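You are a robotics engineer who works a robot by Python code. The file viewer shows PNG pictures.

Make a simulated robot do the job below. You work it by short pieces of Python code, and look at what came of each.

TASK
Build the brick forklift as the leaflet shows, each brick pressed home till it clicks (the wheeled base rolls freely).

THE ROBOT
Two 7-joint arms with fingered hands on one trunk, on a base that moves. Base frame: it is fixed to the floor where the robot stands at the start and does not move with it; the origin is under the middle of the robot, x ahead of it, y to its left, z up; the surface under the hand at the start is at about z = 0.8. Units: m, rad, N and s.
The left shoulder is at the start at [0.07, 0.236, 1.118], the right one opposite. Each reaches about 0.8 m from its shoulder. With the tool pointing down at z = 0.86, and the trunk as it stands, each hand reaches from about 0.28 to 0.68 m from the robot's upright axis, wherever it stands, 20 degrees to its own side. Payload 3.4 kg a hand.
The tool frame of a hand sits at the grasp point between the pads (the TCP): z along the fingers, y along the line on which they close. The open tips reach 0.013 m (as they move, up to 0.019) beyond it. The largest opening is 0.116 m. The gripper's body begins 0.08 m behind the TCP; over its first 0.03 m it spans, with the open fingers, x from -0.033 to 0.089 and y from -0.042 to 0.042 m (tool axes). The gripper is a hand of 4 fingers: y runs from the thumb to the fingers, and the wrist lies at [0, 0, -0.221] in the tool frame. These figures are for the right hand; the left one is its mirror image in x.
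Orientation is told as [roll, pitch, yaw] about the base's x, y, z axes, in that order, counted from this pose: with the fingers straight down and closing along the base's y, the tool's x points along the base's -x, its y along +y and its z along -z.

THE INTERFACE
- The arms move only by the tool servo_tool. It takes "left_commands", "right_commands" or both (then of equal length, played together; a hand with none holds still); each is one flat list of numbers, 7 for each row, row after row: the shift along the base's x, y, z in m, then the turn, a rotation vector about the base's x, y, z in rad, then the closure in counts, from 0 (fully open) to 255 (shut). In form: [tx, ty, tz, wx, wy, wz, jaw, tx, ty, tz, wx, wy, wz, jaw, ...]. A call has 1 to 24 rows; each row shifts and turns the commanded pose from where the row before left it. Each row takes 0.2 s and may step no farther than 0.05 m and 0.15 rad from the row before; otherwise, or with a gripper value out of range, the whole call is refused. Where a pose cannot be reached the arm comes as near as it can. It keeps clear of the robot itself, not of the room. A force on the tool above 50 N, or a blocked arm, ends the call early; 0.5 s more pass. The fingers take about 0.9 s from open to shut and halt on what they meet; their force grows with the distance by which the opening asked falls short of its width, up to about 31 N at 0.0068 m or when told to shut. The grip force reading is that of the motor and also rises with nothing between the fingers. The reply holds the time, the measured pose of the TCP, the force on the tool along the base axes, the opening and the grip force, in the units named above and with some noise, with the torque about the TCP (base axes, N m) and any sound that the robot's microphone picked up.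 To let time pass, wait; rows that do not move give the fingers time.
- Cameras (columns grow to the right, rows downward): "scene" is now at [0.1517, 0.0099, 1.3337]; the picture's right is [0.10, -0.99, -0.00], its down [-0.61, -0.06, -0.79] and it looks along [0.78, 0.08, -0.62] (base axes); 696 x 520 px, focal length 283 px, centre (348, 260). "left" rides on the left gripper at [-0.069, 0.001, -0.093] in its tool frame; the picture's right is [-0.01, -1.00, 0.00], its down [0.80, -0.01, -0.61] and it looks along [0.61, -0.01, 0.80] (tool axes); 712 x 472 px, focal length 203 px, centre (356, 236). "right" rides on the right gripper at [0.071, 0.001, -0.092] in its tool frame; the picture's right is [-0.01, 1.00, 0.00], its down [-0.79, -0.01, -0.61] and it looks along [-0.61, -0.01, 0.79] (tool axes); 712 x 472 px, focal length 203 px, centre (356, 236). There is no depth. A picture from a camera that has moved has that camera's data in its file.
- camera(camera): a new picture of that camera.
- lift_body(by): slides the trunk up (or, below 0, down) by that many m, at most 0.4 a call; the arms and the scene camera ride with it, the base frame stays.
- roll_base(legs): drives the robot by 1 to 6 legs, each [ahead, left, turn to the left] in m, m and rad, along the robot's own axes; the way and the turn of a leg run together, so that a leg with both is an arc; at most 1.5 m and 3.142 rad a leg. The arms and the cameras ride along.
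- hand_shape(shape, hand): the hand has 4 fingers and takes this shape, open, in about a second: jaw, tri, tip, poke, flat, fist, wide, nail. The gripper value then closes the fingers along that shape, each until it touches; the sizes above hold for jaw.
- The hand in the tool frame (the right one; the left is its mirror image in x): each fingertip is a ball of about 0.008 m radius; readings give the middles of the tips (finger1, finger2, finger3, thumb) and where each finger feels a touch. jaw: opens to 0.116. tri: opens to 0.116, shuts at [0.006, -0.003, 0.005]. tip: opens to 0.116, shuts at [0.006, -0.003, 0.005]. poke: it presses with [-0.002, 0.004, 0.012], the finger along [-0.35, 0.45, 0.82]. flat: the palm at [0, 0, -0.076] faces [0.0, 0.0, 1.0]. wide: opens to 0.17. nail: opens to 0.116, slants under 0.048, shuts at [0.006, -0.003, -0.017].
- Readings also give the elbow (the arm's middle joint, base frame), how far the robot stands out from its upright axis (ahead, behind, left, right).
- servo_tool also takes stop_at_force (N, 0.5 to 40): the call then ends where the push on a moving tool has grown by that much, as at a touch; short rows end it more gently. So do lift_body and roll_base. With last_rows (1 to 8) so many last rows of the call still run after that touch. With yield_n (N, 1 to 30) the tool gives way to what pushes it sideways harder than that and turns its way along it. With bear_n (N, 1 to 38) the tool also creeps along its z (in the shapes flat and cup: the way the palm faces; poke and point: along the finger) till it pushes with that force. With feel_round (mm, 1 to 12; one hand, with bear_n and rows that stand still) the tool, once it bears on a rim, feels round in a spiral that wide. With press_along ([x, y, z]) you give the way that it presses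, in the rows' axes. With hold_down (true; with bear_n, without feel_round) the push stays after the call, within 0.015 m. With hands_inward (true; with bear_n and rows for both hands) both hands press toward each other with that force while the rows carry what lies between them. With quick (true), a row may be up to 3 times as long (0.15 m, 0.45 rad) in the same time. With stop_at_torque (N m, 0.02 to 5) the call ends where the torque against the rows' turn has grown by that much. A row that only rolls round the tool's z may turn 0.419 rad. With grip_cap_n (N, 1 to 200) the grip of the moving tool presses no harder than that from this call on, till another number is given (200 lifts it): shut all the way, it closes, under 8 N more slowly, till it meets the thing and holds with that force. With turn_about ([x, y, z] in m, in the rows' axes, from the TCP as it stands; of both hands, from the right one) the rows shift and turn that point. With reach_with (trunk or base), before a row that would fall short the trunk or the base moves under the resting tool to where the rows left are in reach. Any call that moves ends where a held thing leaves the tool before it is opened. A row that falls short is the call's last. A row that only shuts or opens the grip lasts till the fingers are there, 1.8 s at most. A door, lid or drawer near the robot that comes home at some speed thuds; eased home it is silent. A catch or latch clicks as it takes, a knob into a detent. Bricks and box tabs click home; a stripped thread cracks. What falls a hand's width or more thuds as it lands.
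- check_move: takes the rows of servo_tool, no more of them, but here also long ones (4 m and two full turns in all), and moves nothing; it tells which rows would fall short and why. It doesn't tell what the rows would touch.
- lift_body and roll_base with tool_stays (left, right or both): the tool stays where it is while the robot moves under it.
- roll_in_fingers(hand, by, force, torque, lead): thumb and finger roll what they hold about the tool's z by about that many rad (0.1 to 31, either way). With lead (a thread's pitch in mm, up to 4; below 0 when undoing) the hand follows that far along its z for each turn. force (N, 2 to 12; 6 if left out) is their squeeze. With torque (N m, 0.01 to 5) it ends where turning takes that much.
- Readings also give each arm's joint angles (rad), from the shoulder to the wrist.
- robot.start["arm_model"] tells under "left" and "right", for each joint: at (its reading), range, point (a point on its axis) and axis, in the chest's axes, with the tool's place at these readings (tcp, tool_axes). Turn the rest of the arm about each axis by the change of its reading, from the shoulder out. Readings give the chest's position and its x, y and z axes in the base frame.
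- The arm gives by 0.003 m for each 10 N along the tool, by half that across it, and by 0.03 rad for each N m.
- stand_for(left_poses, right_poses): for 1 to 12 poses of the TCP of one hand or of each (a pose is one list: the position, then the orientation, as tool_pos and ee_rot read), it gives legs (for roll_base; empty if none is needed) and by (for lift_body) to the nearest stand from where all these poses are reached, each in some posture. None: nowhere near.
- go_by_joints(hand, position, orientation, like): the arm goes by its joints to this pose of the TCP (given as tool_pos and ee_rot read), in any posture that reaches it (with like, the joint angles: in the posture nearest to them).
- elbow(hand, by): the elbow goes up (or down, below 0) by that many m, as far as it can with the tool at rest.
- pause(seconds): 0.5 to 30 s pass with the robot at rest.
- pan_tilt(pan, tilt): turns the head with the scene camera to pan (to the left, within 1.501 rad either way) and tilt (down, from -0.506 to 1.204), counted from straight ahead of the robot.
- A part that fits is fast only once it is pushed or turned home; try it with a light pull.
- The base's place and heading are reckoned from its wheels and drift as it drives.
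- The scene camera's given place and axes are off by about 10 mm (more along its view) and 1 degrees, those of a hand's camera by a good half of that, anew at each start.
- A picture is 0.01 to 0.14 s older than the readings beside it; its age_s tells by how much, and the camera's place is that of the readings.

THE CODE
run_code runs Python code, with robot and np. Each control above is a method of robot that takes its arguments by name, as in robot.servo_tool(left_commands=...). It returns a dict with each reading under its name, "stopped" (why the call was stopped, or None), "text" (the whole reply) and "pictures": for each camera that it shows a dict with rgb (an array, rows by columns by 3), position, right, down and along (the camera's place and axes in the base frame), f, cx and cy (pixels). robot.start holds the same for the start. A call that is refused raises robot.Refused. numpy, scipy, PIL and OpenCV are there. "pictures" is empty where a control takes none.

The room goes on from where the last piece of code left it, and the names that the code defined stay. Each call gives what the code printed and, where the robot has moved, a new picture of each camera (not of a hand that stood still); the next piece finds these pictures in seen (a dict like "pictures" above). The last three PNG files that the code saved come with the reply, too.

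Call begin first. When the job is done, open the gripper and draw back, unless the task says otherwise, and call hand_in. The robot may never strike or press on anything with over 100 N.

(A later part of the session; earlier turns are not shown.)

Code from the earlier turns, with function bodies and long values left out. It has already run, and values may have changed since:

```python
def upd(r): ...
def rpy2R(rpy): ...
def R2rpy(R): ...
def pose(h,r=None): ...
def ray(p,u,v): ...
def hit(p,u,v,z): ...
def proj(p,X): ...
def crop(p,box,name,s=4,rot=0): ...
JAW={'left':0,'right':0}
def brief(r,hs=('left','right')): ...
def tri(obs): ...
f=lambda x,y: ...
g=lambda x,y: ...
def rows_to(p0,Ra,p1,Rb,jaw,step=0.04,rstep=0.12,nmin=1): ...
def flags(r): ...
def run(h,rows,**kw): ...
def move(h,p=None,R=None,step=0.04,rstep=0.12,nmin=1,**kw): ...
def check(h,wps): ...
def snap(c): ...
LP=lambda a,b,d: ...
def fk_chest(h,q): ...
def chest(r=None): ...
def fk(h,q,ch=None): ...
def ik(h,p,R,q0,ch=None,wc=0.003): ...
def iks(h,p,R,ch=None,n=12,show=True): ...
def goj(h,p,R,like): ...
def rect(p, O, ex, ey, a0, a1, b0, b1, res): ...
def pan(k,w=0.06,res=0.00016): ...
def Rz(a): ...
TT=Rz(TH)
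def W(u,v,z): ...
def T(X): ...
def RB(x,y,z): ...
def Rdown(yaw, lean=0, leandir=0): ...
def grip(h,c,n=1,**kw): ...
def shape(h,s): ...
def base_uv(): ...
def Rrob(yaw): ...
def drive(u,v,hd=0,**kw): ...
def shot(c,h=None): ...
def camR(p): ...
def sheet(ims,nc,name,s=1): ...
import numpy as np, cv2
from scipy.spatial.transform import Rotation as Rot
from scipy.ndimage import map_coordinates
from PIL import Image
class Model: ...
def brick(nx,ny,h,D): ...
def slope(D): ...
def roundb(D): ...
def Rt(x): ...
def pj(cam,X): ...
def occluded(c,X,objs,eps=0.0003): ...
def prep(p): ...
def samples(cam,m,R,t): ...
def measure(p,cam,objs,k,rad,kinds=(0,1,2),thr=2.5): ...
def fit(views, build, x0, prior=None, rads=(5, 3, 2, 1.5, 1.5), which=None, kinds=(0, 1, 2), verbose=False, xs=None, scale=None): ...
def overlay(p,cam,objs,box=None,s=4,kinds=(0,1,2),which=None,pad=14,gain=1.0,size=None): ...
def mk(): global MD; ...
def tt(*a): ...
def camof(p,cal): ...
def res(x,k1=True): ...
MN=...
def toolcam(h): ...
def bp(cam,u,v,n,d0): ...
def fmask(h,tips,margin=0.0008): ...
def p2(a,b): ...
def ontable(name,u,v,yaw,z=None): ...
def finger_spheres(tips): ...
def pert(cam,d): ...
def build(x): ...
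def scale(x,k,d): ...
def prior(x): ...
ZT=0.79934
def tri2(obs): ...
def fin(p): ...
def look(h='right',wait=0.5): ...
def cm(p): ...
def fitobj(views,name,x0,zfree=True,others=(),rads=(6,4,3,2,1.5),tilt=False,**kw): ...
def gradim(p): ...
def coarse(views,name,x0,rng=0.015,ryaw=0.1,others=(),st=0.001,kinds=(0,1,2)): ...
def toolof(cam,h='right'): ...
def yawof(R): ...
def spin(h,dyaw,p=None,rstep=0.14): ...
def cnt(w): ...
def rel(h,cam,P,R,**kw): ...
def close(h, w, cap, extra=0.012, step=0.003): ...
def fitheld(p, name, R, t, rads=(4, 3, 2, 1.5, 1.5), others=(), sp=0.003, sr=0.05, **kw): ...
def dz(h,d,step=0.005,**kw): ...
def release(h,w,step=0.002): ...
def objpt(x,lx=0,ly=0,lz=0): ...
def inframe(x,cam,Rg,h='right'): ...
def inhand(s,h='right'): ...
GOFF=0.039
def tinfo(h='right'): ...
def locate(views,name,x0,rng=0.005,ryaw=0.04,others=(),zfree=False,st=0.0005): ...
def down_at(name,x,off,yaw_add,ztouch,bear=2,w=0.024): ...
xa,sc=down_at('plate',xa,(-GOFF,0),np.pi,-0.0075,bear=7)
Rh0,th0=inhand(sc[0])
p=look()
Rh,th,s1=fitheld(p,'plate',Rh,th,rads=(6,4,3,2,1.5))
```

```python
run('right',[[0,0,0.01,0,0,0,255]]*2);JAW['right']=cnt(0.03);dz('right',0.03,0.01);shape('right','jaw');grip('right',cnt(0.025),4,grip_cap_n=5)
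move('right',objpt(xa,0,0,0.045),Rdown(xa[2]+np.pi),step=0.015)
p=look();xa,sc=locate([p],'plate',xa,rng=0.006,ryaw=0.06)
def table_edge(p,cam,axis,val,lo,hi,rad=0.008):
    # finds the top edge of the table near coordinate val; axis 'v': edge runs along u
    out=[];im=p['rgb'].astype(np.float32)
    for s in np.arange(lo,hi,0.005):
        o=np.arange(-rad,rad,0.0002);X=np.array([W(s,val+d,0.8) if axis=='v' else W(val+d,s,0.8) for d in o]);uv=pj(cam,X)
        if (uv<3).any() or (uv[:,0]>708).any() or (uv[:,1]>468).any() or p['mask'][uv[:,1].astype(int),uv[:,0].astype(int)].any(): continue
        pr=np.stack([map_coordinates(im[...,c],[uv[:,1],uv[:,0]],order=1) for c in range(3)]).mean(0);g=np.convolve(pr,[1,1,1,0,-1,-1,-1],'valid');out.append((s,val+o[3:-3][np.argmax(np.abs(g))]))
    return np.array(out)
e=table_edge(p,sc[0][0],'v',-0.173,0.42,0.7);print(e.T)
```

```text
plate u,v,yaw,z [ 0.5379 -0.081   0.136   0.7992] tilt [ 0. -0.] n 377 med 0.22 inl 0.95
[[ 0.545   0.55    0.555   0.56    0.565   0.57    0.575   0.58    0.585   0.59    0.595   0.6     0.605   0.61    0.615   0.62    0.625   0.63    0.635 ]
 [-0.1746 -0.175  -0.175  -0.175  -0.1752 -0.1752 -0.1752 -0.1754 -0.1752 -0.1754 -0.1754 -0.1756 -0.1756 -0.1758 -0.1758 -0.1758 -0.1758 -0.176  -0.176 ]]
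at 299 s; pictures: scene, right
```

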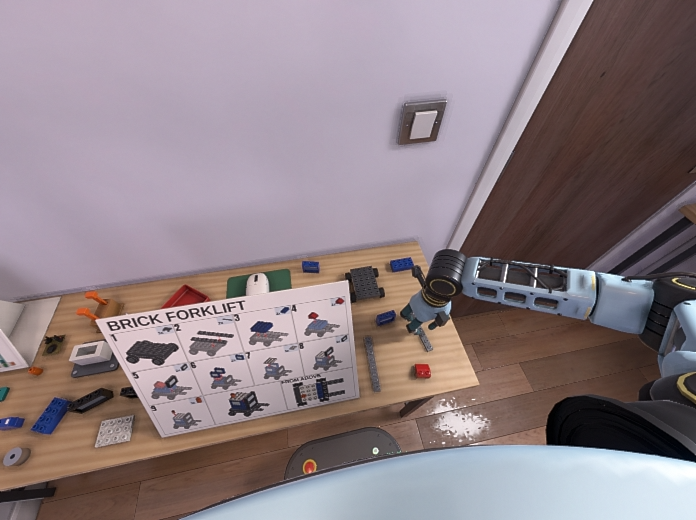

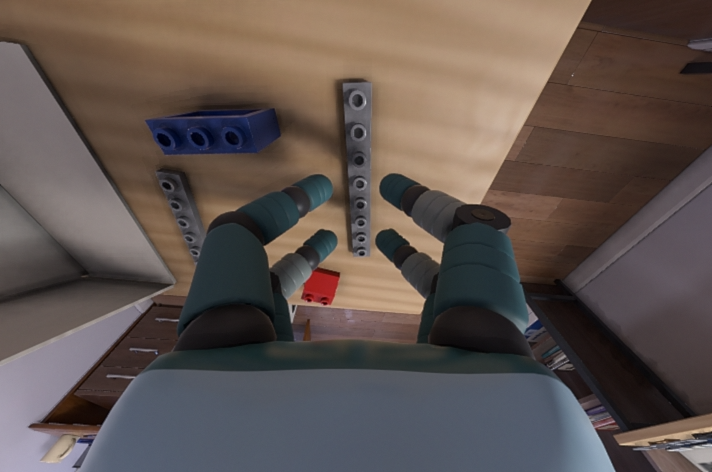

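```python
rel('right',sc[0][0],objpt(xa,0,0,0.021),Rdown(xa[2]+np.pi),step=0.006,stop_at_force=4)
p=look();xa,sc=locate([p],'plate',xa,rng=0.004,ryaw=0.02);inframe(xa,sc[0][0],Rdown(xa[2]+np.pi))
rel('right',sc[0][0],objpt(xa,0,0,0.0153),Rdown(xa[2]+np.pi),step=0.003,stop_at_force=4)
grip('right',cnt(0.018),4);tinfo()
def slide(dy,h='right',step=0.004):
    # sideways along the tool's y
    d=pose(h)[1][:,1].copy();d[2]=0;d*=dy/np.linalg.norm(d);n=int(np.ceil(abs(dy)/step));return run(h,[list(d/n)+[0,0,0,JAW[h]]]*n)
slide(0.058);tinfo()
def track(x):
    p=look();tp,tR=toolof(cm(p));t=T(tp);yw=yawof(tR);yw=x[2]+((yw-x[2]+np.pi/2)%np.pi-np.pi/2)
    x,sc=locate([p],'plate',[t[0],t[1],yw,ZT],rng=0.007,ryaw=0.1);inframe(x,sc[0][0],tR);return p,x,sc
p,xa,sc=track(xa)
spin('right',0.65,rstep=0.06);p,xa,sc=track(xa);tinfo()
```

```text
plate u,v,yaw,z [ 0.5376 -0.0812  0.1375  0.7992] tilt [ 0. -0.] n 292 med 0.23 inl 0.89
tool in obj frame [-0.6069  0.706  21.7359] [-0.0005 -0.0026 -0.0009]
  ! stopped in row 4 (right hand): the held thing left the tool; the commanded pose is now the measured one []
w 0.0175 gf 0.1 F [0.4, 0.0, 0.55] M [-0.02, -0.03, -0.03] z 0.8143
  tips [[0.0189, 0.0179, 0.0041], [-0.0189, 0.0184, 0.0047], [-0.0198, -0.0164, 0.005], [0.0186, -0.0165, 0.0038]]
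  touch [[0.0181, 0.0206, 0.0142], None, None, None]
w 0.0184 gf 0.0 F [0.4, 0.3, -0.1] M [0.01, -0.01, 0.01] z 0.8157
  tips [[0.0192, 0.0172, 0.0044], [-0.0192, 0.0171, 0.004], [-0.0198, -0.0164, 0.005], [0.0186, -0.0165, 0.0038]]
  touch None
plate u,v,yaw,z [ 0.5452 -0.1383  0.1293  0.7993] tilt [-0. -0.] n 352 med 0.23 inl 0.92
tool in obj frame [ 0.9599 -1.5738 15.4165] [0. 0. 0.]
plate u,v,yaw,z [ 0.5444 -0.1392  0.663   0.7993] tilt [ 0. -0.] n 224 med 0.63 inl 0.48
tool in obj frame [ 0.7463 -0.1337 14.8885] [-0.  0. -0.]
w 0.0176 gf 0.2 F [0.12, 0.14, 1.28] M [0.03, -0.02, -0.05] z 0.8142
  tips [[0.0186, 0.0175, 0.0053], [-0.0192, 0.0171, 0.004], [-0.0198, -0.0164, 0.005], [0.0186, -0.0165, 0.0038]]
  touch [[0.0199, 0.0109, 0.0096], None, [-0.0199, -0.0115, 0.0091], None]
at 310 s; pictures: scene, right
```

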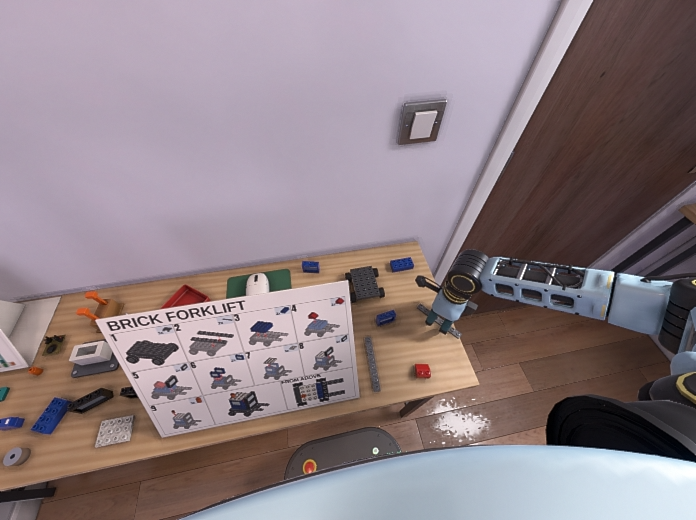

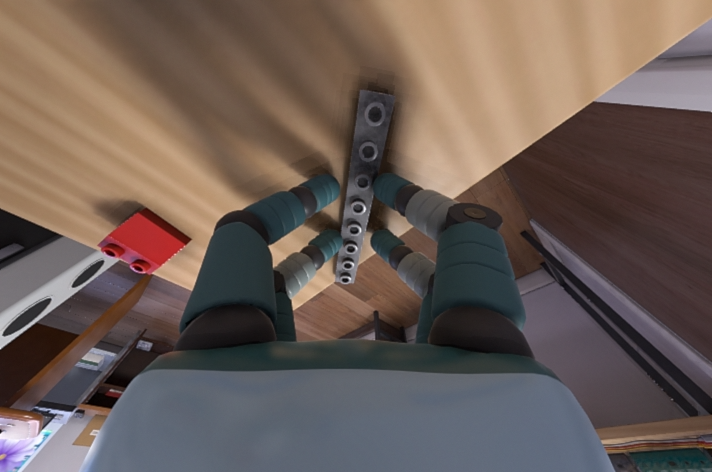

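```python
def track(x,ry=0.26):
    p=look();tp,tR=toolof(cm(p));t=T(tp);yw=yawof(tR);yw=x[2]+((yw-x[2]+np.pi/2)%np.pi-np.pi/2)
    x,sc=locate([p],'plate',[t[0],t[1],yw,ZT],rng=0.007,ryaw=ry);inframe(x,sc[0][0],tR);print('hand yaw',yw);return p,x,sc
p,xa,sc=track(xa)
print(table_edge(p,sc[0][0],'v',-0.175,0.42,0.7).T)
Image.fromarray(overlay(p,*sc[0],size=(900,900),pad=40,gain=1.2)).save('a.png')
```

```text
plate u,v,yaw,z [ 0.5443 -0.1392  0.6361  0.7993] tilt [ 0. -0.] n 337 med 0.25 inl 0.85
tool in obj frame [ 0.7547 -0.171  14.8144] [-0.0001  0.0001  0.    ]
hand yaw 0.7815652012587914
[[ 0.445   0.45    0.455   0.46    0.465   0.47    0.475   0.48    0.485   0.49    0.495   0.5     0.505   0.51    0.515   0.52    0.555   0.605   0.61
   0.615   0.62    0.625   0.63    0.635   0.64    0.645   0.65    0.655   0.66    0.665   0.67    0.675   0.68    0.685   0.69    0.695 ]
 [-0.1728 -0.173  -0.1732 -0.1732 -0.173  -0.1732 -0.1736 -0.1734 -0.173  -0.1768 -0.1818 -0.1704 -0.1722 -0.169  -0.1738 -0.174  -0.1746 -0.1752 -0.1752
  -0.1754 -0.1754 -0.1754 -0.1756 -0.1756 -0.1758 -0.1758 -0.1758 -0.176  -0.176  -0.1794 -0.176  -0.1762 -0.1762 -0.1764 -0.1764 -0.1766]]
at 311 s; pictures: scene, a.png
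```

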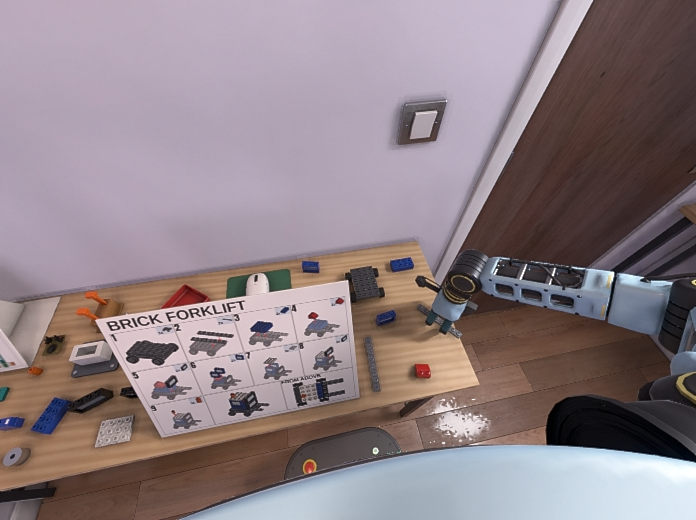

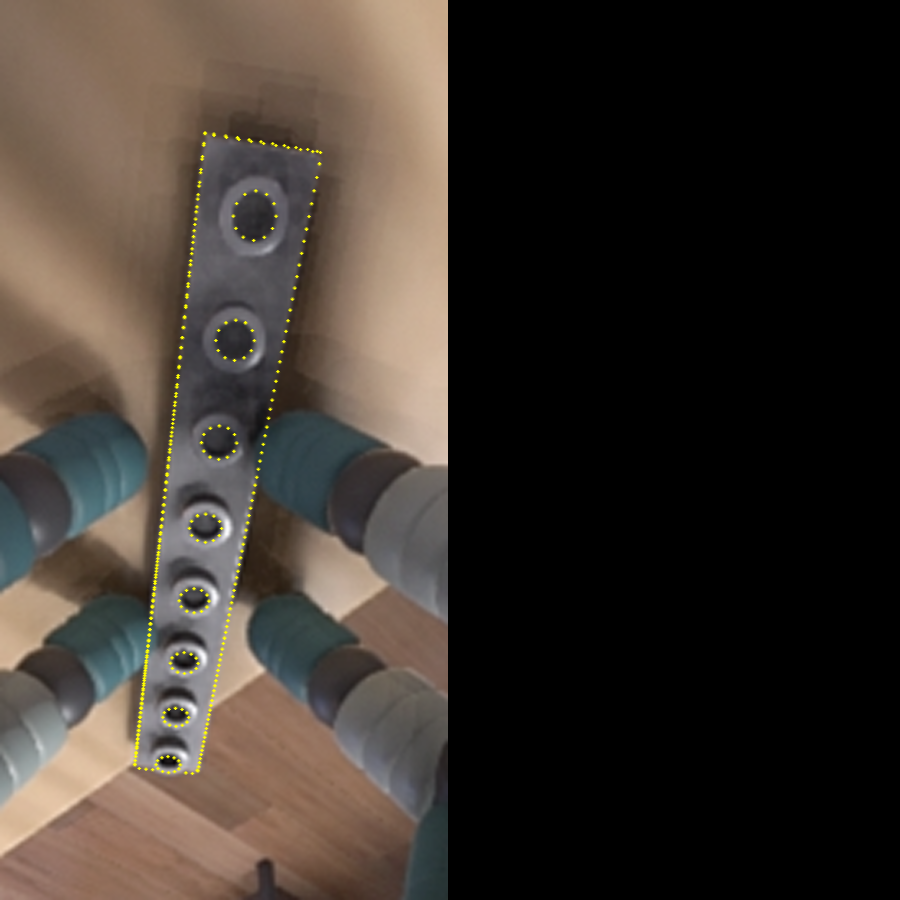

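```python
VE=-0.1744
slide(0.018,step=0.003);p,xa,sc=track(xa);print('margin',xa[1]-VE);tinfo()
d=(xa[1]-VE-0.0165)/np.cos(0.78);slide(d,step=0.002);p,xa,sc=track(xa);print('margin',xa[1]-VE);tinfo()
```

```text
plate u,v,yaw,z [ 0.5572 -0.1517  0.771   0.7993] tilt [-0. -0.] n 352 med 0.23 inl 0.91
tool in obj frame [ 0.7424 -1.8107 15.5167] [ 0. -0.  0.]
hand yaw 0.7826548175908554
margin 0.022746934715668993
w 0.0181 gf 0.0 F [0.17, -0.24, 0.4] M [0.01, 0.01, 0.01] z 0.8145
  tips [[0.0185, 0.0176, 0.0036], [-0.0192, 0.0171, 0.004], [-0.019, -0.0167, 0.0052], [0.0186, -0.0165, 0.0038]]
  touch [None, None, [-0.0167, -0.0176, 0.014], None]
plate u,v,yaw,z [ 0.5621 -0.1587  0.7614  0.7993] tilt [-0.  0.] n 275 med 0.21 inl 0.91
tool in obj frame [ 1.5122 -1.0107 15.4105] [ 0. -0.  0.]
hand yaw 0.7821607434903247
margin 0.015651359830047284
w 0.0193 gf 0.1 F [-0.04, 0.25, 1.04] M [0.03, 0.05, 0.04] z 0.8139
  tips [[0.0185, 0.0176, 0.0036], [-0.0192, 0.0171, 0.004], [-0.0186, -0.0169, 0.0056], [0.0192, -0.0169, 0.0034]]
  touch [None, None, [-0.0177, -0.0182, 0.0145], None]
at 315 s; pictures: scene, right
```

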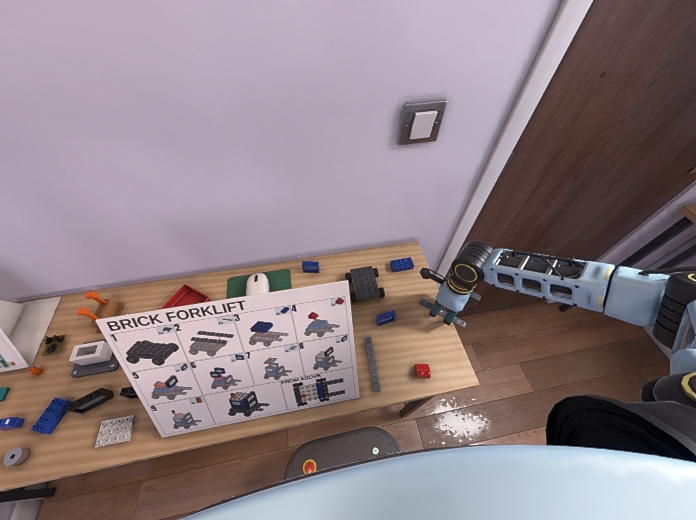

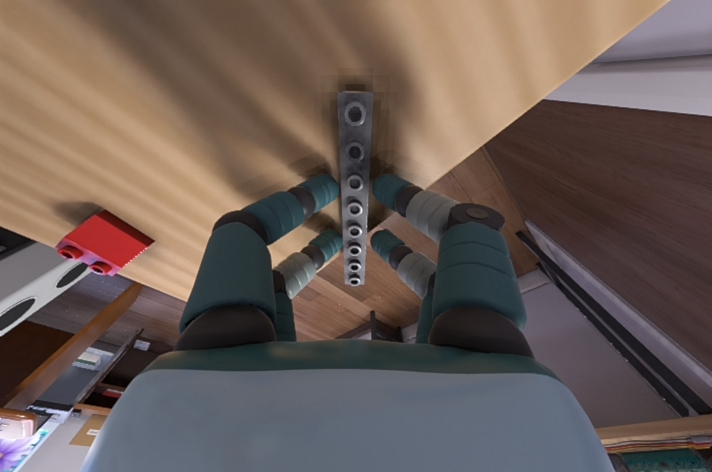

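```python
VE=-0.1747
spin('right',0.45,rstep=0.04);p,xa,sc=track(xa);print('margin',xa[1]-VE);tinfo()
if xa[1]-VE>0.012:
    spin('right',1.56-xa[2],rstep=0.04);p,xa,sc=track(xa);print('margin',xa[1]-VE);tinfo()
e=table_edge(p,sc[0][0],'v',-0.175,0.42,0.7);print(e.T)
```

```text
plate u,v,yaw,z [ 0.5631 -0.16    1.142   0.7993] tilt [-0.  0.] n 342 med 0.24 inl 0.88
tool in obj frame [ 2.3124 -0.2584 15.9472] [ 0.0001 -0.0001 -0.    ]
hand yaw 1.2341270857905027
margin 0.014696482677618389
w 0.0193 gf 0.1 F [0.07, 0.57, 1.21] M [0.0, 0.05, 0.0] z 0.8137
  tips [[0.0185, 0.0176, 0.0036], [-0.0192, 0.0171, 0.004], [-0.0189, -0.0171, 0.0046], [0.0192, -0.0169, 0.0034]]
  touch [None, None, [-0.018, -0.0187, 0.0138], None]
plate u,v,yaw,z [ 0.5657 -0.1593  1.5692  0.7993] tilt [-0.  0.] n 344 med 0.23 inl 0.91
tool in obj frame [ 2.2545 -0.3628 15.8877] [ 0. -0. -0.]
hand yaw 1.655602113648221
margin 0.015359966821875237
w 0.0198 gf 0.0 F [-0.11, -0.02, 0.15] M [0.01, -0.01, 0.0] z 0.8143
  tips [[0.0185, 0.0176, 0.0036], [-0.0192, 0.0171, 0.004], [-0.0185, -0.0171, 0.0046], [0.0192, -0.0169, 0.0034]]
  touch None
[[ 0.42    0.425   0.43    0.435   0.44    0.445   0.45    0.455   0.56    0.565   0.57    0.575   0.69    0.695 ]
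 [-0.1742 -0.1742 -0.1744 -0.1746 -0.1744 -0.1746 -0.1744 -0.1748 -0.1696 -0.1776 -0.1714 -0.176  -0.1776 -0.1774]]
at 322 s; pictures: scene, right
```

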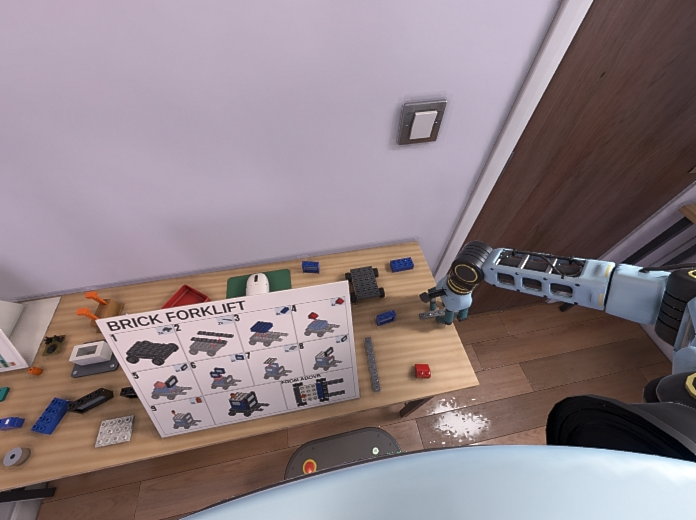

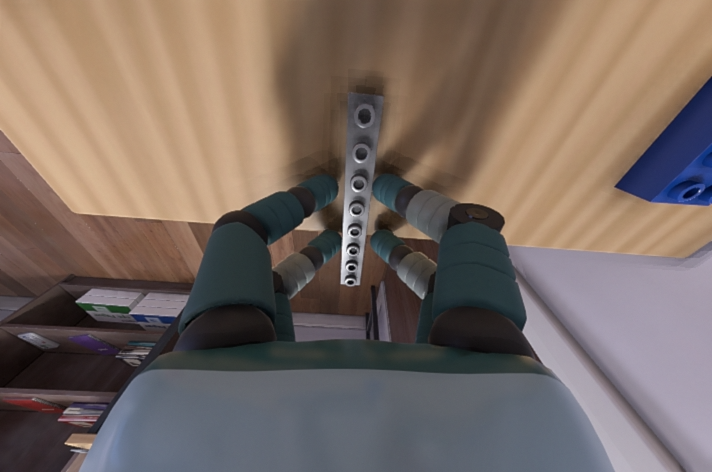

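```python
spin('right',-0.085,rstep=0.04);release('right',0.028,step=0.004);dz('right',0.02,0.005)
def edge_fit(p,cam,lo=0.42,hi=0.72,val=-0.175,axis='v'):
    e=table_edge(p,cam,axis,val,lo,hi);best=None
    for b in np.arange(-0.004,0.004,0.0002):
        n=(np.abs(e[:,1]-(val+b-0.012*(e[:,0]-0.56)))<0.0005).sum()
        if best is None or n>best[0]:best=(n,b)
    ok=np.abs(e[:,1]-(val+best[1]-0.012*(e[:,0]-0.56)))<0.0008;c=np.polyfit(e[ok,0],e[ok,1],1);return c,ok.sum()
Rg=Rdown(xa[2]+np.pi)
move('right',objpt(xa,0.0637+0.019+0.012,0,0.036),Rg,step=0.015);grip('right',255,5,grip_cap_n=2)
p=look();xa,sc=locate([p],'plate',xa,rng=0.004,ryaw=0.04);inframe(xa,sc[0][0],Rg);c,n=edge_fit(p,sc[0][0]);print(c,n,'margin',xa[1]-np.polyval(c,xa[0]));tinfo()
Image.fromarray(overlay(p,*sc[0],size=(900,900),pad=40,gain=1.2)).save('a.png')
```

```text
plate u,v,yaw,z [ 0.5652 -0.1571  1.5638  0.7993] tilt [0. 0.] n 272 med 0.23 inl 0.93
tool in obj frame [91.7427  2.2373 36.5188] [0.0041 0.0014 0.0027]
[ 0.0059 -0.1768] 5 margin 0.016301397776536664
w 0.0001 gf 2.0 F [-0.25, 0.1, 0.22] M [-0.02, -0.02, -0.01] z 0.8362
  tips [[0.0187, 0.0079, 0.0046], [-0.0191, 0.0052, 0.0057], [-0.0188, -0.0071, 0.0051], [0.019, -0.0049, 0.0046]]
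  touch None
at 331 s; pictures: scene, right, a.png
```

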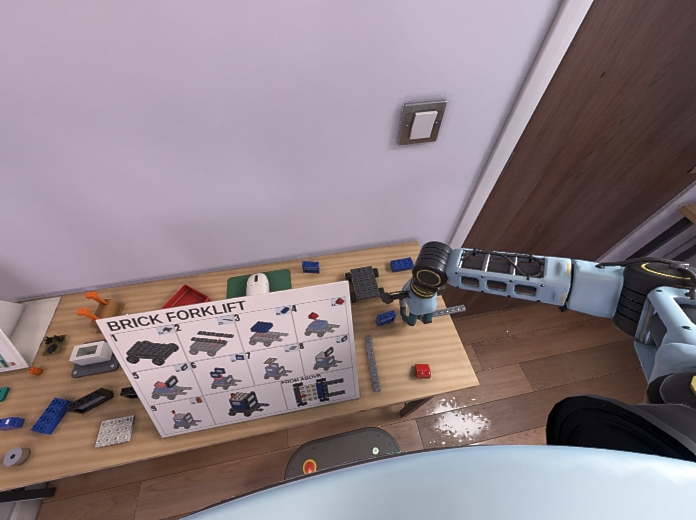

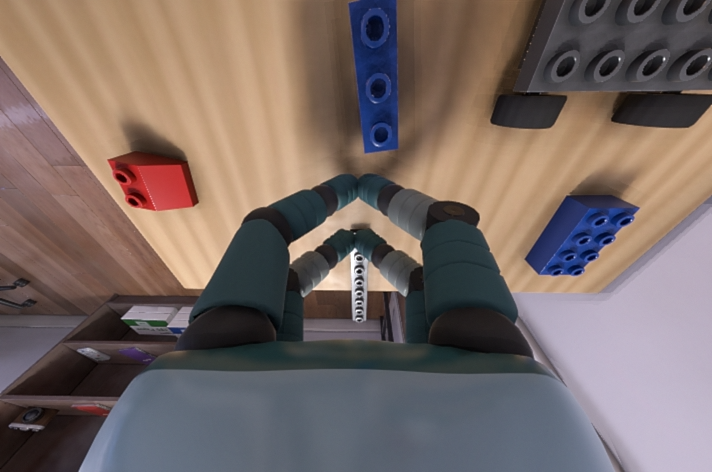

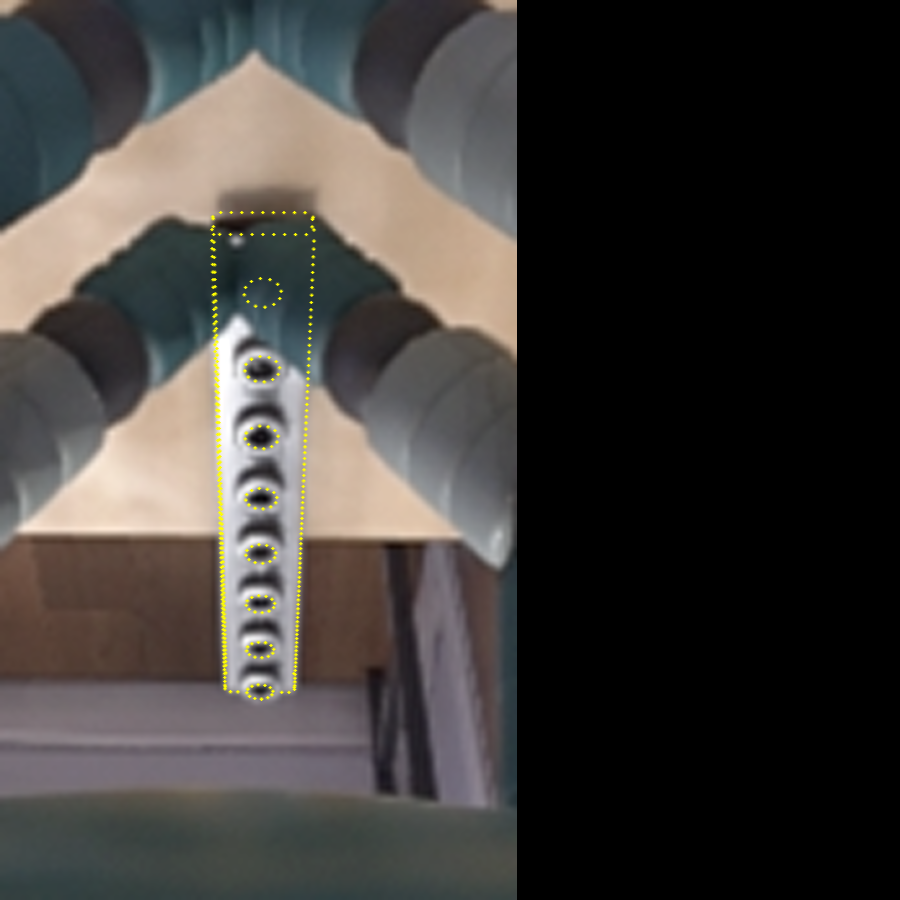

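```python
def margin(p,sc,x):
    # table edge right beside the plate, same picture
    e=table_edge(p,sc[0][0],'v',-0.175,x[0]-0.06,x[0]+0.06);e=e[np.abs(e[:,0]-x[0])>0.011]
    return x[1]-np.median(e[:,1]),e[:,1]
rel('right',sc[0][0],objpt(xa,0.093,0,0.0155),Rg,step=0.004,stop_at_force=4)
p=look();xa,sc=locate([p],'plate',xa,rng=0.004,ryaw=0.02);inframe(xa,sc[0][0],Rg);print(margin(p,sc,xa))
rel('right',sc[0][0],objpt(xa,0.0872,0,0.0155),Rg,step=0.001)
p=look();xa,sc=locate([p],'plate',xa,rng=0.004,ryaw=0.02);inframe(xa,sc[0][0],Rg);print(margin(p,sc,xa));tinfo()
```

```text
plate u,v,yaw,z [ 0.5657 -0.1583  1.5702  0.7993] tilt [0. 0.] n 291 med 0.25 inl 0.92
tool in obj frame [93.9254 -1.3    15.8329] [-0.0005 -0.0014 -0.0028]
(np.float64(0.015287663050326084), array([-0.1736, -0.1736, -0.1736, -0.1736, -0.1736, -0.1738, -0.1738, -0.1738, -0.1738]))
plate u,v,yaw,z [ 0.5654 -0.1588  1.5684  0.7993] tilt [ 0. -0.] n 277 med 0.24 inl 0.93
tool in obj frame [87.2502  0.0001 15.44  ] [-0.0005 -0.0011 -0.0031]
(np.float64(0.014823056639351934), array([-0.1736, -0.1736, -0.1736, -0.1736, -0.1736, -0.1738, -0.1738, -0.1754, -0.1758]))
w 0.0001 gf 2.2 F [-0.06, -0.09, 0.13] M [0.01, 0.01, 0.01] z 0.8153
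  tips [[0.0187, 0.0079, 0.0046], [-0.0191, 0.0052, 0.0057], [-0.0188, -0.0071, 0.0051], [0.019, -0.0049, 0.0046]]
  touch None
at 335 s; pictures: scene, right
```

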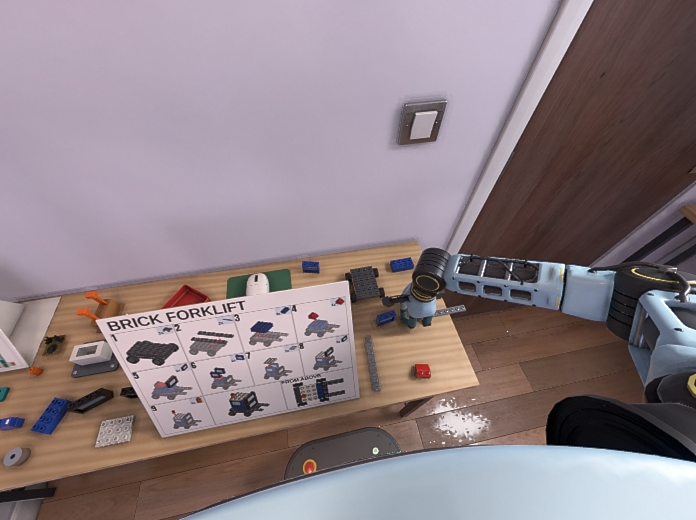

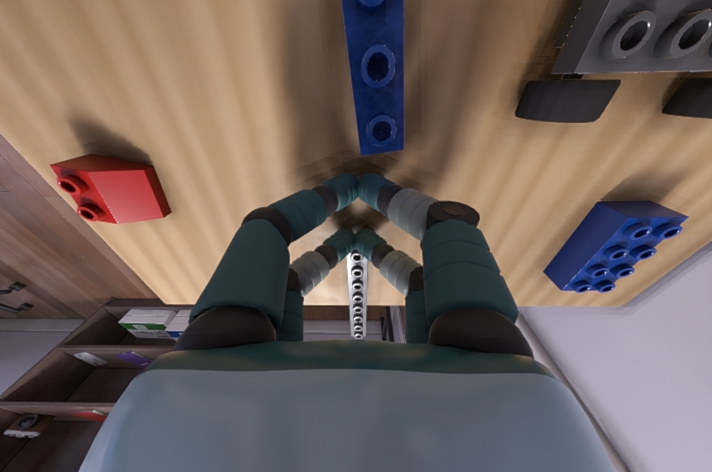

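```python
run('right',[list(W(0,-0.001,0))+[0,0,0,255]]*2)
p=look();xa,sc=locate([p],'plate',xa,rng=0.004,ryaw=0.02);inframe(xa,sc[0][0],Rg);print(margin(p,sc,xa));tinfo()
run('right',[list(W(0,0.002,0))+[0,0,0,255]]*2);dz('right',0.022,0.005);release('right',0.027,step=0.01)
GOFF=0.0418
move('right',objpt(xa,-GOFF,0,0.036),Rg,step=0.015)
p=look();xa,sc=locate([p],'plate',xa,rng=0.004,ryaw=0.04);Rg=Rdown(xa[2]+np.pi);inframe(xa,sc[0][0],Rg);print(margin(p,sc,xa))
rel('right',sc[0][0],objpt(xa,-GOFF,0,0.019),Rg,step=0.004)
p=look();xa,sc=locate([p],'plate',xa,rng=0.004,ryaw=0.04);Rg=Rdown(xa[2]+np.pi);inframe(xa,sc[0][0],Rg);print(margin(p,sc,xa))
```

```text
plate u,v,yaw,z [ 0.5648 -0.1603  1.5681  0.7993] tilt [ 0. -0.] n 279 med 0.24 inl 0.95
tool in obj frame [87.1781  0.1069 15.7175] [ 0.0002 -0.0005 -0.003 ]
(np.float64(0.013872583406436184), array([-0.1742, -0.174 , -0.174 , -0.174 , -0.174 , -0.1742, -0.1742, -0.1742, -0.1744]))
w 0.0001 gf 2.4 F [0.13, -0.02, 0.17] M [-0.01, 0.02, -0.02] z 0.8148
  tips [[0.0187, 0.0079, 0.0046], [-0.0191, 0.0052, 0.0057], [-0.0188, -0.0071, 0.0051], [0.019, -0.0049, 0.0046]]
  touch None
plate u,v,yaw,z [ 0.5658 -0.163   1.5684  0.7993] tilt [0. 0.] n 247 med 0.25 inl 0.87
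tool in obj frame [-41.3153   1.8601  36.5673] [-0.0012 -0.0022 -0.0024]
(np.float64(0.015103186221269937), array([-0.1772, -0.1772, -0.1772, -0.1776, -0.1772, -0.1768, -0.1776, -0.1776, -0.1774, -0.18  , -0.178 , -0.1782, -0.1784, -0.1784, -0.1784, -0.1784, -0.1786,
       -0.1824, -0.1786, -0.1798]))
plate u,v,yaw,z [ 0.5656 -0.1622  1.569   0.7993] tilt [0. 0.] n 238 med 0.27 inl 0.84
tool in obj frame [-42.8026   0.5982  16.8952] [ 0.0006 -0.0022 -0.0023]
(np.float64(0.014565608613794967), array([-0.1764, -0.1764, -0.1766, -0.1754, -0.1764, -0.1768, -0.1768, -0.1776, -0.1778, -0.1778, -0.1818, -0.1778, -0.1792]))
at 346 s; pictures: scene, right
```

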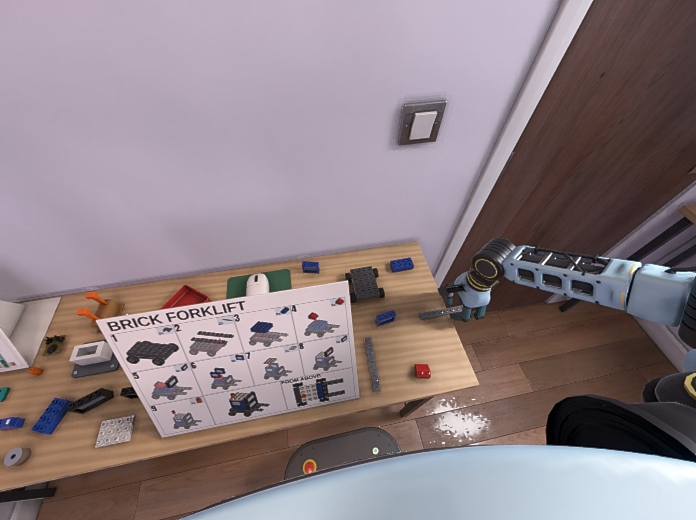

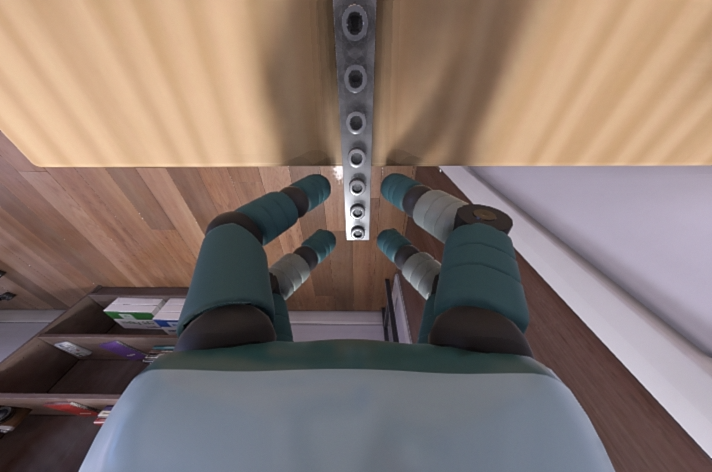

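```python
rel('right',sc[0][0],objpt(xa,-GOFF,0,0.0086),Rg,step=0.0015,stop_at_force=2.5)
for i in range(3):
    p=look();xa,sc=locate([p],'plate',xa,rng=0.004,ryaw=0.02);Rg=Rdown(xa[2]+np.pi);inframe(xa,sc[0][0],Rg);tinfo()
    err=toolof(sc[0][0])[0]-objpt(xa,-GOFF,0,0.0086)
    if np.abs(err).max()<0.0006:break
    rel('right',sc[0][0],objpt(xa,-GOFF,0,0.0086),Rg,step=0.0015,stop_at_force=2.5)
Image.fromarray(overlay(p,*sc[0],box=(270,0,440,290),size=(1000,1200),gain=1.3)).save('a.png')
```

```text
plate u,v,yaw,z [ 0.5648 -0.1612  1.5687  0.7993] tilt [0. 0.] n 236 med 0.25 inl 0.85
tool in obj frame [-41.9127  -0.2288   9.819 ] [-0.0007  0.0007  0.0059]
w 0.0258 gf 0.1 F [0.3, -0.58, 0.41] M [0.03, -0.03, 0.01] z 0.8084
  tips [[0.019, 0.0207, 0.0052], [-0.0189, 0.021, 0.0058], [-0.0189, -0.0209, 0.0052], [0.019, -0.0222, 0.0055]]
  touch [[0.0253, 0.0214, 0.0085], None, None, None]
plate u,v,yaw,z [ 0.5648 -0.1617  1.5691  0.7993] tilt [0. 0.] n 236 med 0.29 inl 0.82
tool in obj frame [-41.9277   0.1297   8.6018] [-0.0004  0.0004 -0.0038]
w 0.0269 gf 0.0 F [-0.43, -1.52, 0.94] M [0.02, -0.03, -0.01] z 0.808
  tips [[0.0188, 0.0214, 0.0045], [-0.0189, 0.021, 0.0058], [-0.0189, -0.0209, 0.0052], [0.019, -0.0217, 0.0045]]
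  touch [[0.0251, 0.0218, 0.0075], None, None, [0.024, -0.0215, 0.0084]]
at 349 s; pictures: scene, right, a.png
```

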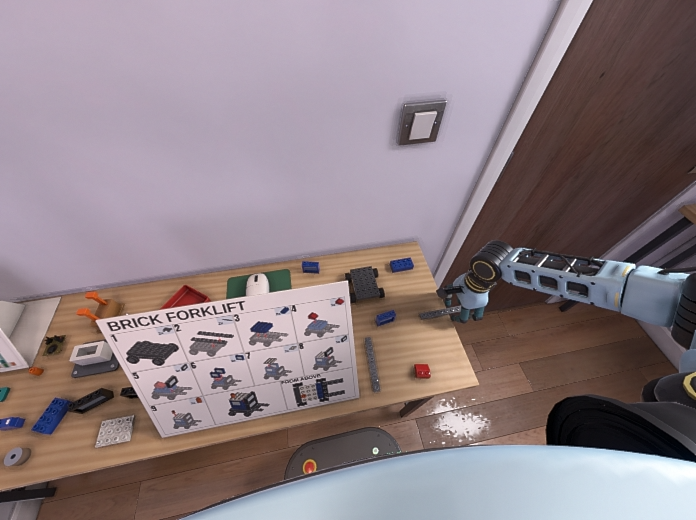

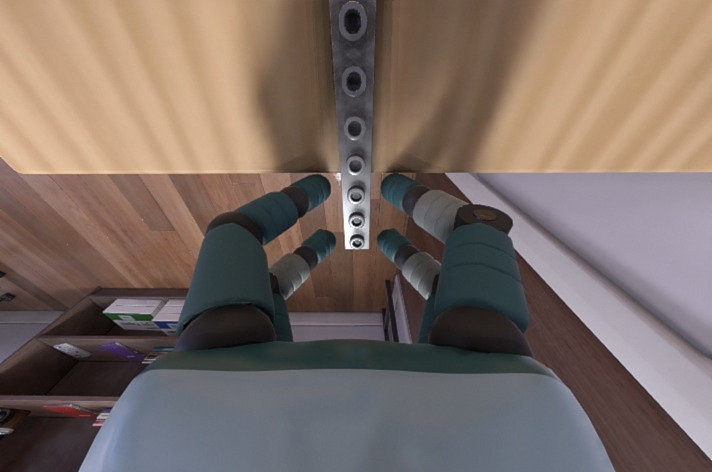

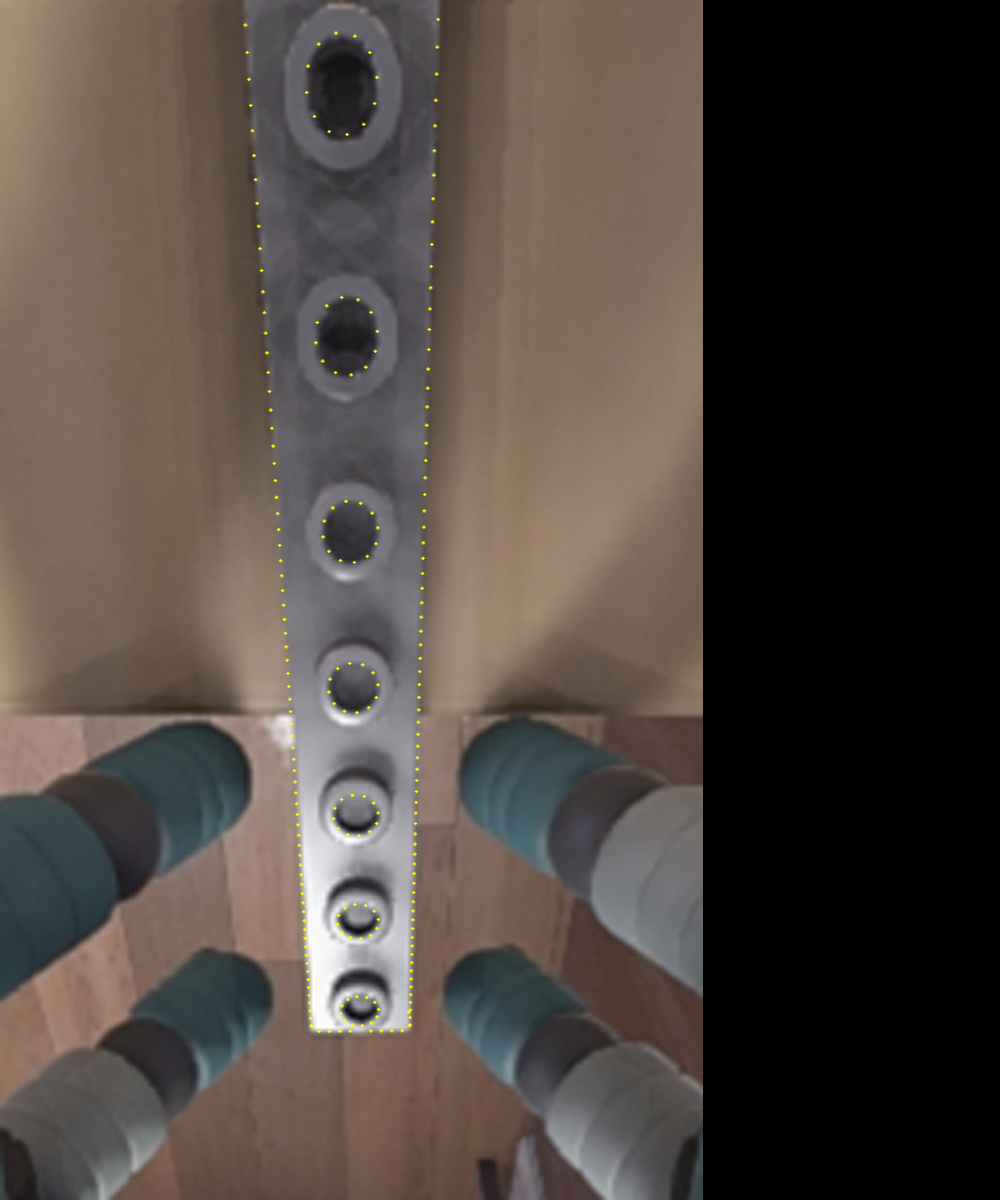

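```python
MN['right']=(MN['right'][0],MN['right'][1]+np.array([-0.0016,0,0]))
rel('right',sc[0][0],objpt(xa,-GOFF,0,0.0084),Rg,step=0.0015)
p=look();xa,sc=locate([p],'plate',xa,rng=0.004,ryaw=0.02);Rg=Rdown(xa[2]+np.pi);inframe(xa,sc[0][0],Rg);tinfo();Rh0,th0=inhand(sc[0])
e=(TT@Rz(xa[2])).T@(toolof(sc[0][0])[0]-objpt(xa))
if abs(e[0]+GOFF)<0.0011 and abs(e[1])<0.001 and 0.007<e[2]<0.0095:
    JAW['right']=255
    r=run('right',[[0,0,0,0,0,0,255]]*4,grip_cap_n=3);tinfo()
    p=look();tinfo();Rh,th,s1=fitheld(p,'plate',Rh0,th0,rads=(6,4,3,2,1.5));print(th0)
```

```text
plate u,v,yaw,z [ 0.5651 -0.1628  1.5689  0.7993] tilt [ 0.0001 -0.    ] n 306 med 0.29 inl 0.82
tool in obj frame [-41.0089  -0.3255   8.1017] [-0.0003  0.0006 -0.0029]
w 0.0259 gf 0.1 F [0.33, -0.35, 0.17] M [0.01, 0.0, -0.02] z 0.8071
  tips [[0.0189, 0.0222, 0.0054], [-0.0189, 0.021, 0.0058], [-0.0189, -0.0209, 0.0052], [0.0183, -0.0211, 0.0047]]
  touch [[0.0259, 0.0222, 0.0069], None, None, None]
w 0.0103 gf 3.0 F [0.02, -0.17, 0.19] M [0.03, 0.01, -0.04] z 0.807
  tips [[0.0187, 0.0149, 0.0053], [-0.0187, 0.0129, 0.0044], [-0.019, -0.0154, 0.005], [0.019, -0.0129, 0.0055]]
  touch [[0.0205, 0.0096, 0.005], [-0.0189, 0.0065, 0.005], [-0.0193, -0.0091, 0.0058], [0.0193, -0.0064, 0.0045]]
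w 0.0103 gf 3.3 F [-0.37, -0.41, -0.08] M [0.01, 0.0, 0.02] z 0.807
  tips [[0.0187, 0.0149, 0.0053], [-0.0187, 0.0129, 0.0044], [-0.019, -0.0154, 0.005], [0.019, -0.0129, 0.0055]]
  touch [[0.0197, 0.0109, 0.0045], [-0.0181, 0.0069, 0.0048], [-0.0182, -0.0091, 0.0046], [0.0188, -0.0064, 0.0051]]
held plate t [41.4261 -0.1767  6.6438] rot vs guess [ 0.0102  0.0318 -0.0046] sd [ 0.2442  0.2535  0.6233 31.9566 12.4317  2.825 ] n 115 med 0.60 inl 0.50
[ 0.041  -0.0004  0.0081]
at 352 s; pictures: scene, right
```

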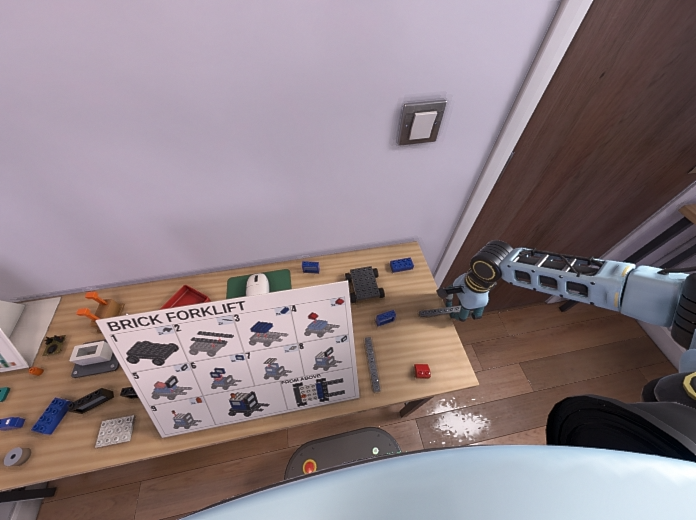

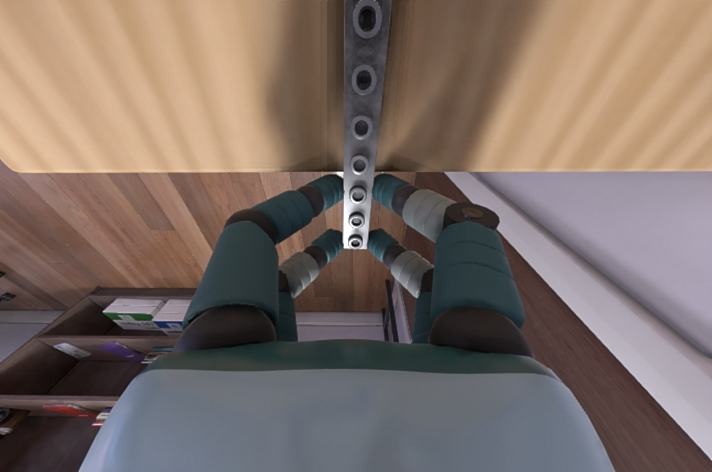

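```python
def coarse_held(p,name,R,t,rng=(0.002,0.003,0.002),rr=(0,0.04,0.1),others=()):
    m=MD[name];cam=toolcam(p['cam']);J=gradim(p)
    Xl,Tl,K=samples(cam,m,R,t);ok=np.isin(K,(0,1,2))&~occluded(cam[1],Xl@R.T+t,[(m,R,t)]+list(others));ii=np.where(ok)[0];ii=ii[::max(1,len(ii)//300)];Xl,Tl=Xl[ii],Tl[ii]
    sh=np.stack(np.meshgrid(*[np.arange(-a,a+1e-6,0.0007) for a in rng]),-1).reshape(-1,3);best=(-1,)
    for w in np.stack(np.meshgrid(*[np.arange(-a,a+1e-6,0.02) for a in rr]),-1).reshape(-1,3):
        Rw=Rot.from_rotvec(w).as_matrix();R1=Rw@R;t1=Rw@t
        X=Xl@R1.T+t1;tg=pj(cam,X+Tl@R1.T*1e-4)-pj(cam,X);tg/=np.linalg.norm(tg,axis=1)[:,None]+1e-12
        uv=np.round(pj(cam,X[None]+sh[:,None])).astype(int);ins=(uv[...,0]>0)&(uv[...,0]<712)&(uv[...,1]>0)&(uv[...,1]<472)
        j=J[np.clip(uv[...,1],0,471),np.clip(uv[...,0],0,711)];nx,ny=-tg[:,1],tg[:,0]
        e=j[...,0]*nx*nx+2*j[...,1]*nx*ny+j[...,2]*ny*ny;s=(np.maximum(e,0)**0.25*(e/(j[...,0]+j[...,2]+1e-3))*ins).sum(1);i=np.argmax(s)
        if s[i]>best[0]:best=(s[i],R1,t1+sh[i])
    return best[1],best[2]
def held(p,name,R,t,**kw):
    R1,t1=coarse_held(p,name,R,t,**kw);R2,t2,s=fitheld(p,name,R1,t1,rads=(3,2,1.5,1.5));print('   rot in hand vs ref',Rot.from_matrix(R2@R.T).as_rotvec());return R2,t2,s
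Rh,th,s1=held(p,'plate',Rh0,th0)
r=dz('right',0.009,0.003);tinfo()
if not r['stopped']:
    run('right',[list(W(0,0.01,0.001))+[0,0,0,255]]*7);tinfo()
    p=look();Rh,th,s1=held(p,'plate',Rh,th)
    p=look(wait=3);Rh,th,s1=held(p,'plate',Rh,th);tinfo()
Image.fromarray(overlay(p,*s1,box=(270,0,440,290),size=(1000,1200),gain=1.3)).save('a.png')
```

```text
held plate t [40.7754  2.3687  7.926 ] rot vs guess [ 0.0058 -0.0064 -0.0016] sd [ 0.1144  0.098   0.323  13.405   7.0839  1.5935] n 241 med 0.29 inl 0.85
   rot in hand vs ref [0.0056 0.0134 0.0585]
w 0.0103 gf 3.1 F [-0.2, 0.8, 0.2] M [-0.01, 0.01, 0.01] z 0.8171
  tips [[0.0187, 0.0149, 0.0053], [-0.0187, 0.0129, 0.0044], [-0.019, -0.0154, 0.005], [0.019, -0.0129, 0.0055]]
  touch [[0.0187, 0.0089, 0.0053], [-0.0178, 0.0066, 0.0055], [-0.0196, -0.0087, 0.0046], [0.0185, -0.0064, 0.0052]]
w 0.0103 gf 2.9 F [-0.2, 0.3, -0.2] M [-0.02, 0.0, 0.01] z 0.8231
  tips [[0.0187, 0.0149, 0.0053], [-0.0187, 0.0129, 0.0044], [-0.019, -0.0154, 0.005], [0.019, -0.0129, 0.0055]]
  touch [[0.0191, 0.0087, 0.0047], [-0.0175, 0.007, 0.0045], [-0.0183, -0.009, 0.0045], [0.0189, -0.0076, 0.0049]]
held plate t [40.6951  2.3605  8.0888] rot vs guess [0.0006 0.0211 0.0003] sd [ 0.1236  0.0928  0.3522 13.1247  7.5895  1.6465] n 241 med 0.26 inl 0.85
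   rot in hand vs ref [0.0006 0.0011 0.0003]
held plate t [40.6831  2.3602  8.117 ] rot vs guess [ 0.0004  0.0193 -0.0001] sd [ 0.1255  0.092   0.3531 13.0851  7.8926  1.6259] n 241 med 0.27 inl 0.85
   rot in hand vs ref [ 0.0004 -0.0007 -0.0001]
w 0.0103 gf 2.8 F [0.05, -0.01, 0.01] M [0.02, 0.01, 0.01] z 0.823
  tips [[0.0187, 0.0149, 0.0053], [-0.0187, 0.0129, 0.0044], [-0.019, -0.0154, 0.005], [0.019, -0.0129, 0.0055]]
  touch [[0.0181, 0.0092, 0.0054], [-0.0181, 0.0067, 0.0055], [-0.0184, -0.0093, 0.0046], [0.0178, -0.0066, 0.0045]]
at 358 s; pictures: scene, right, a.png
```

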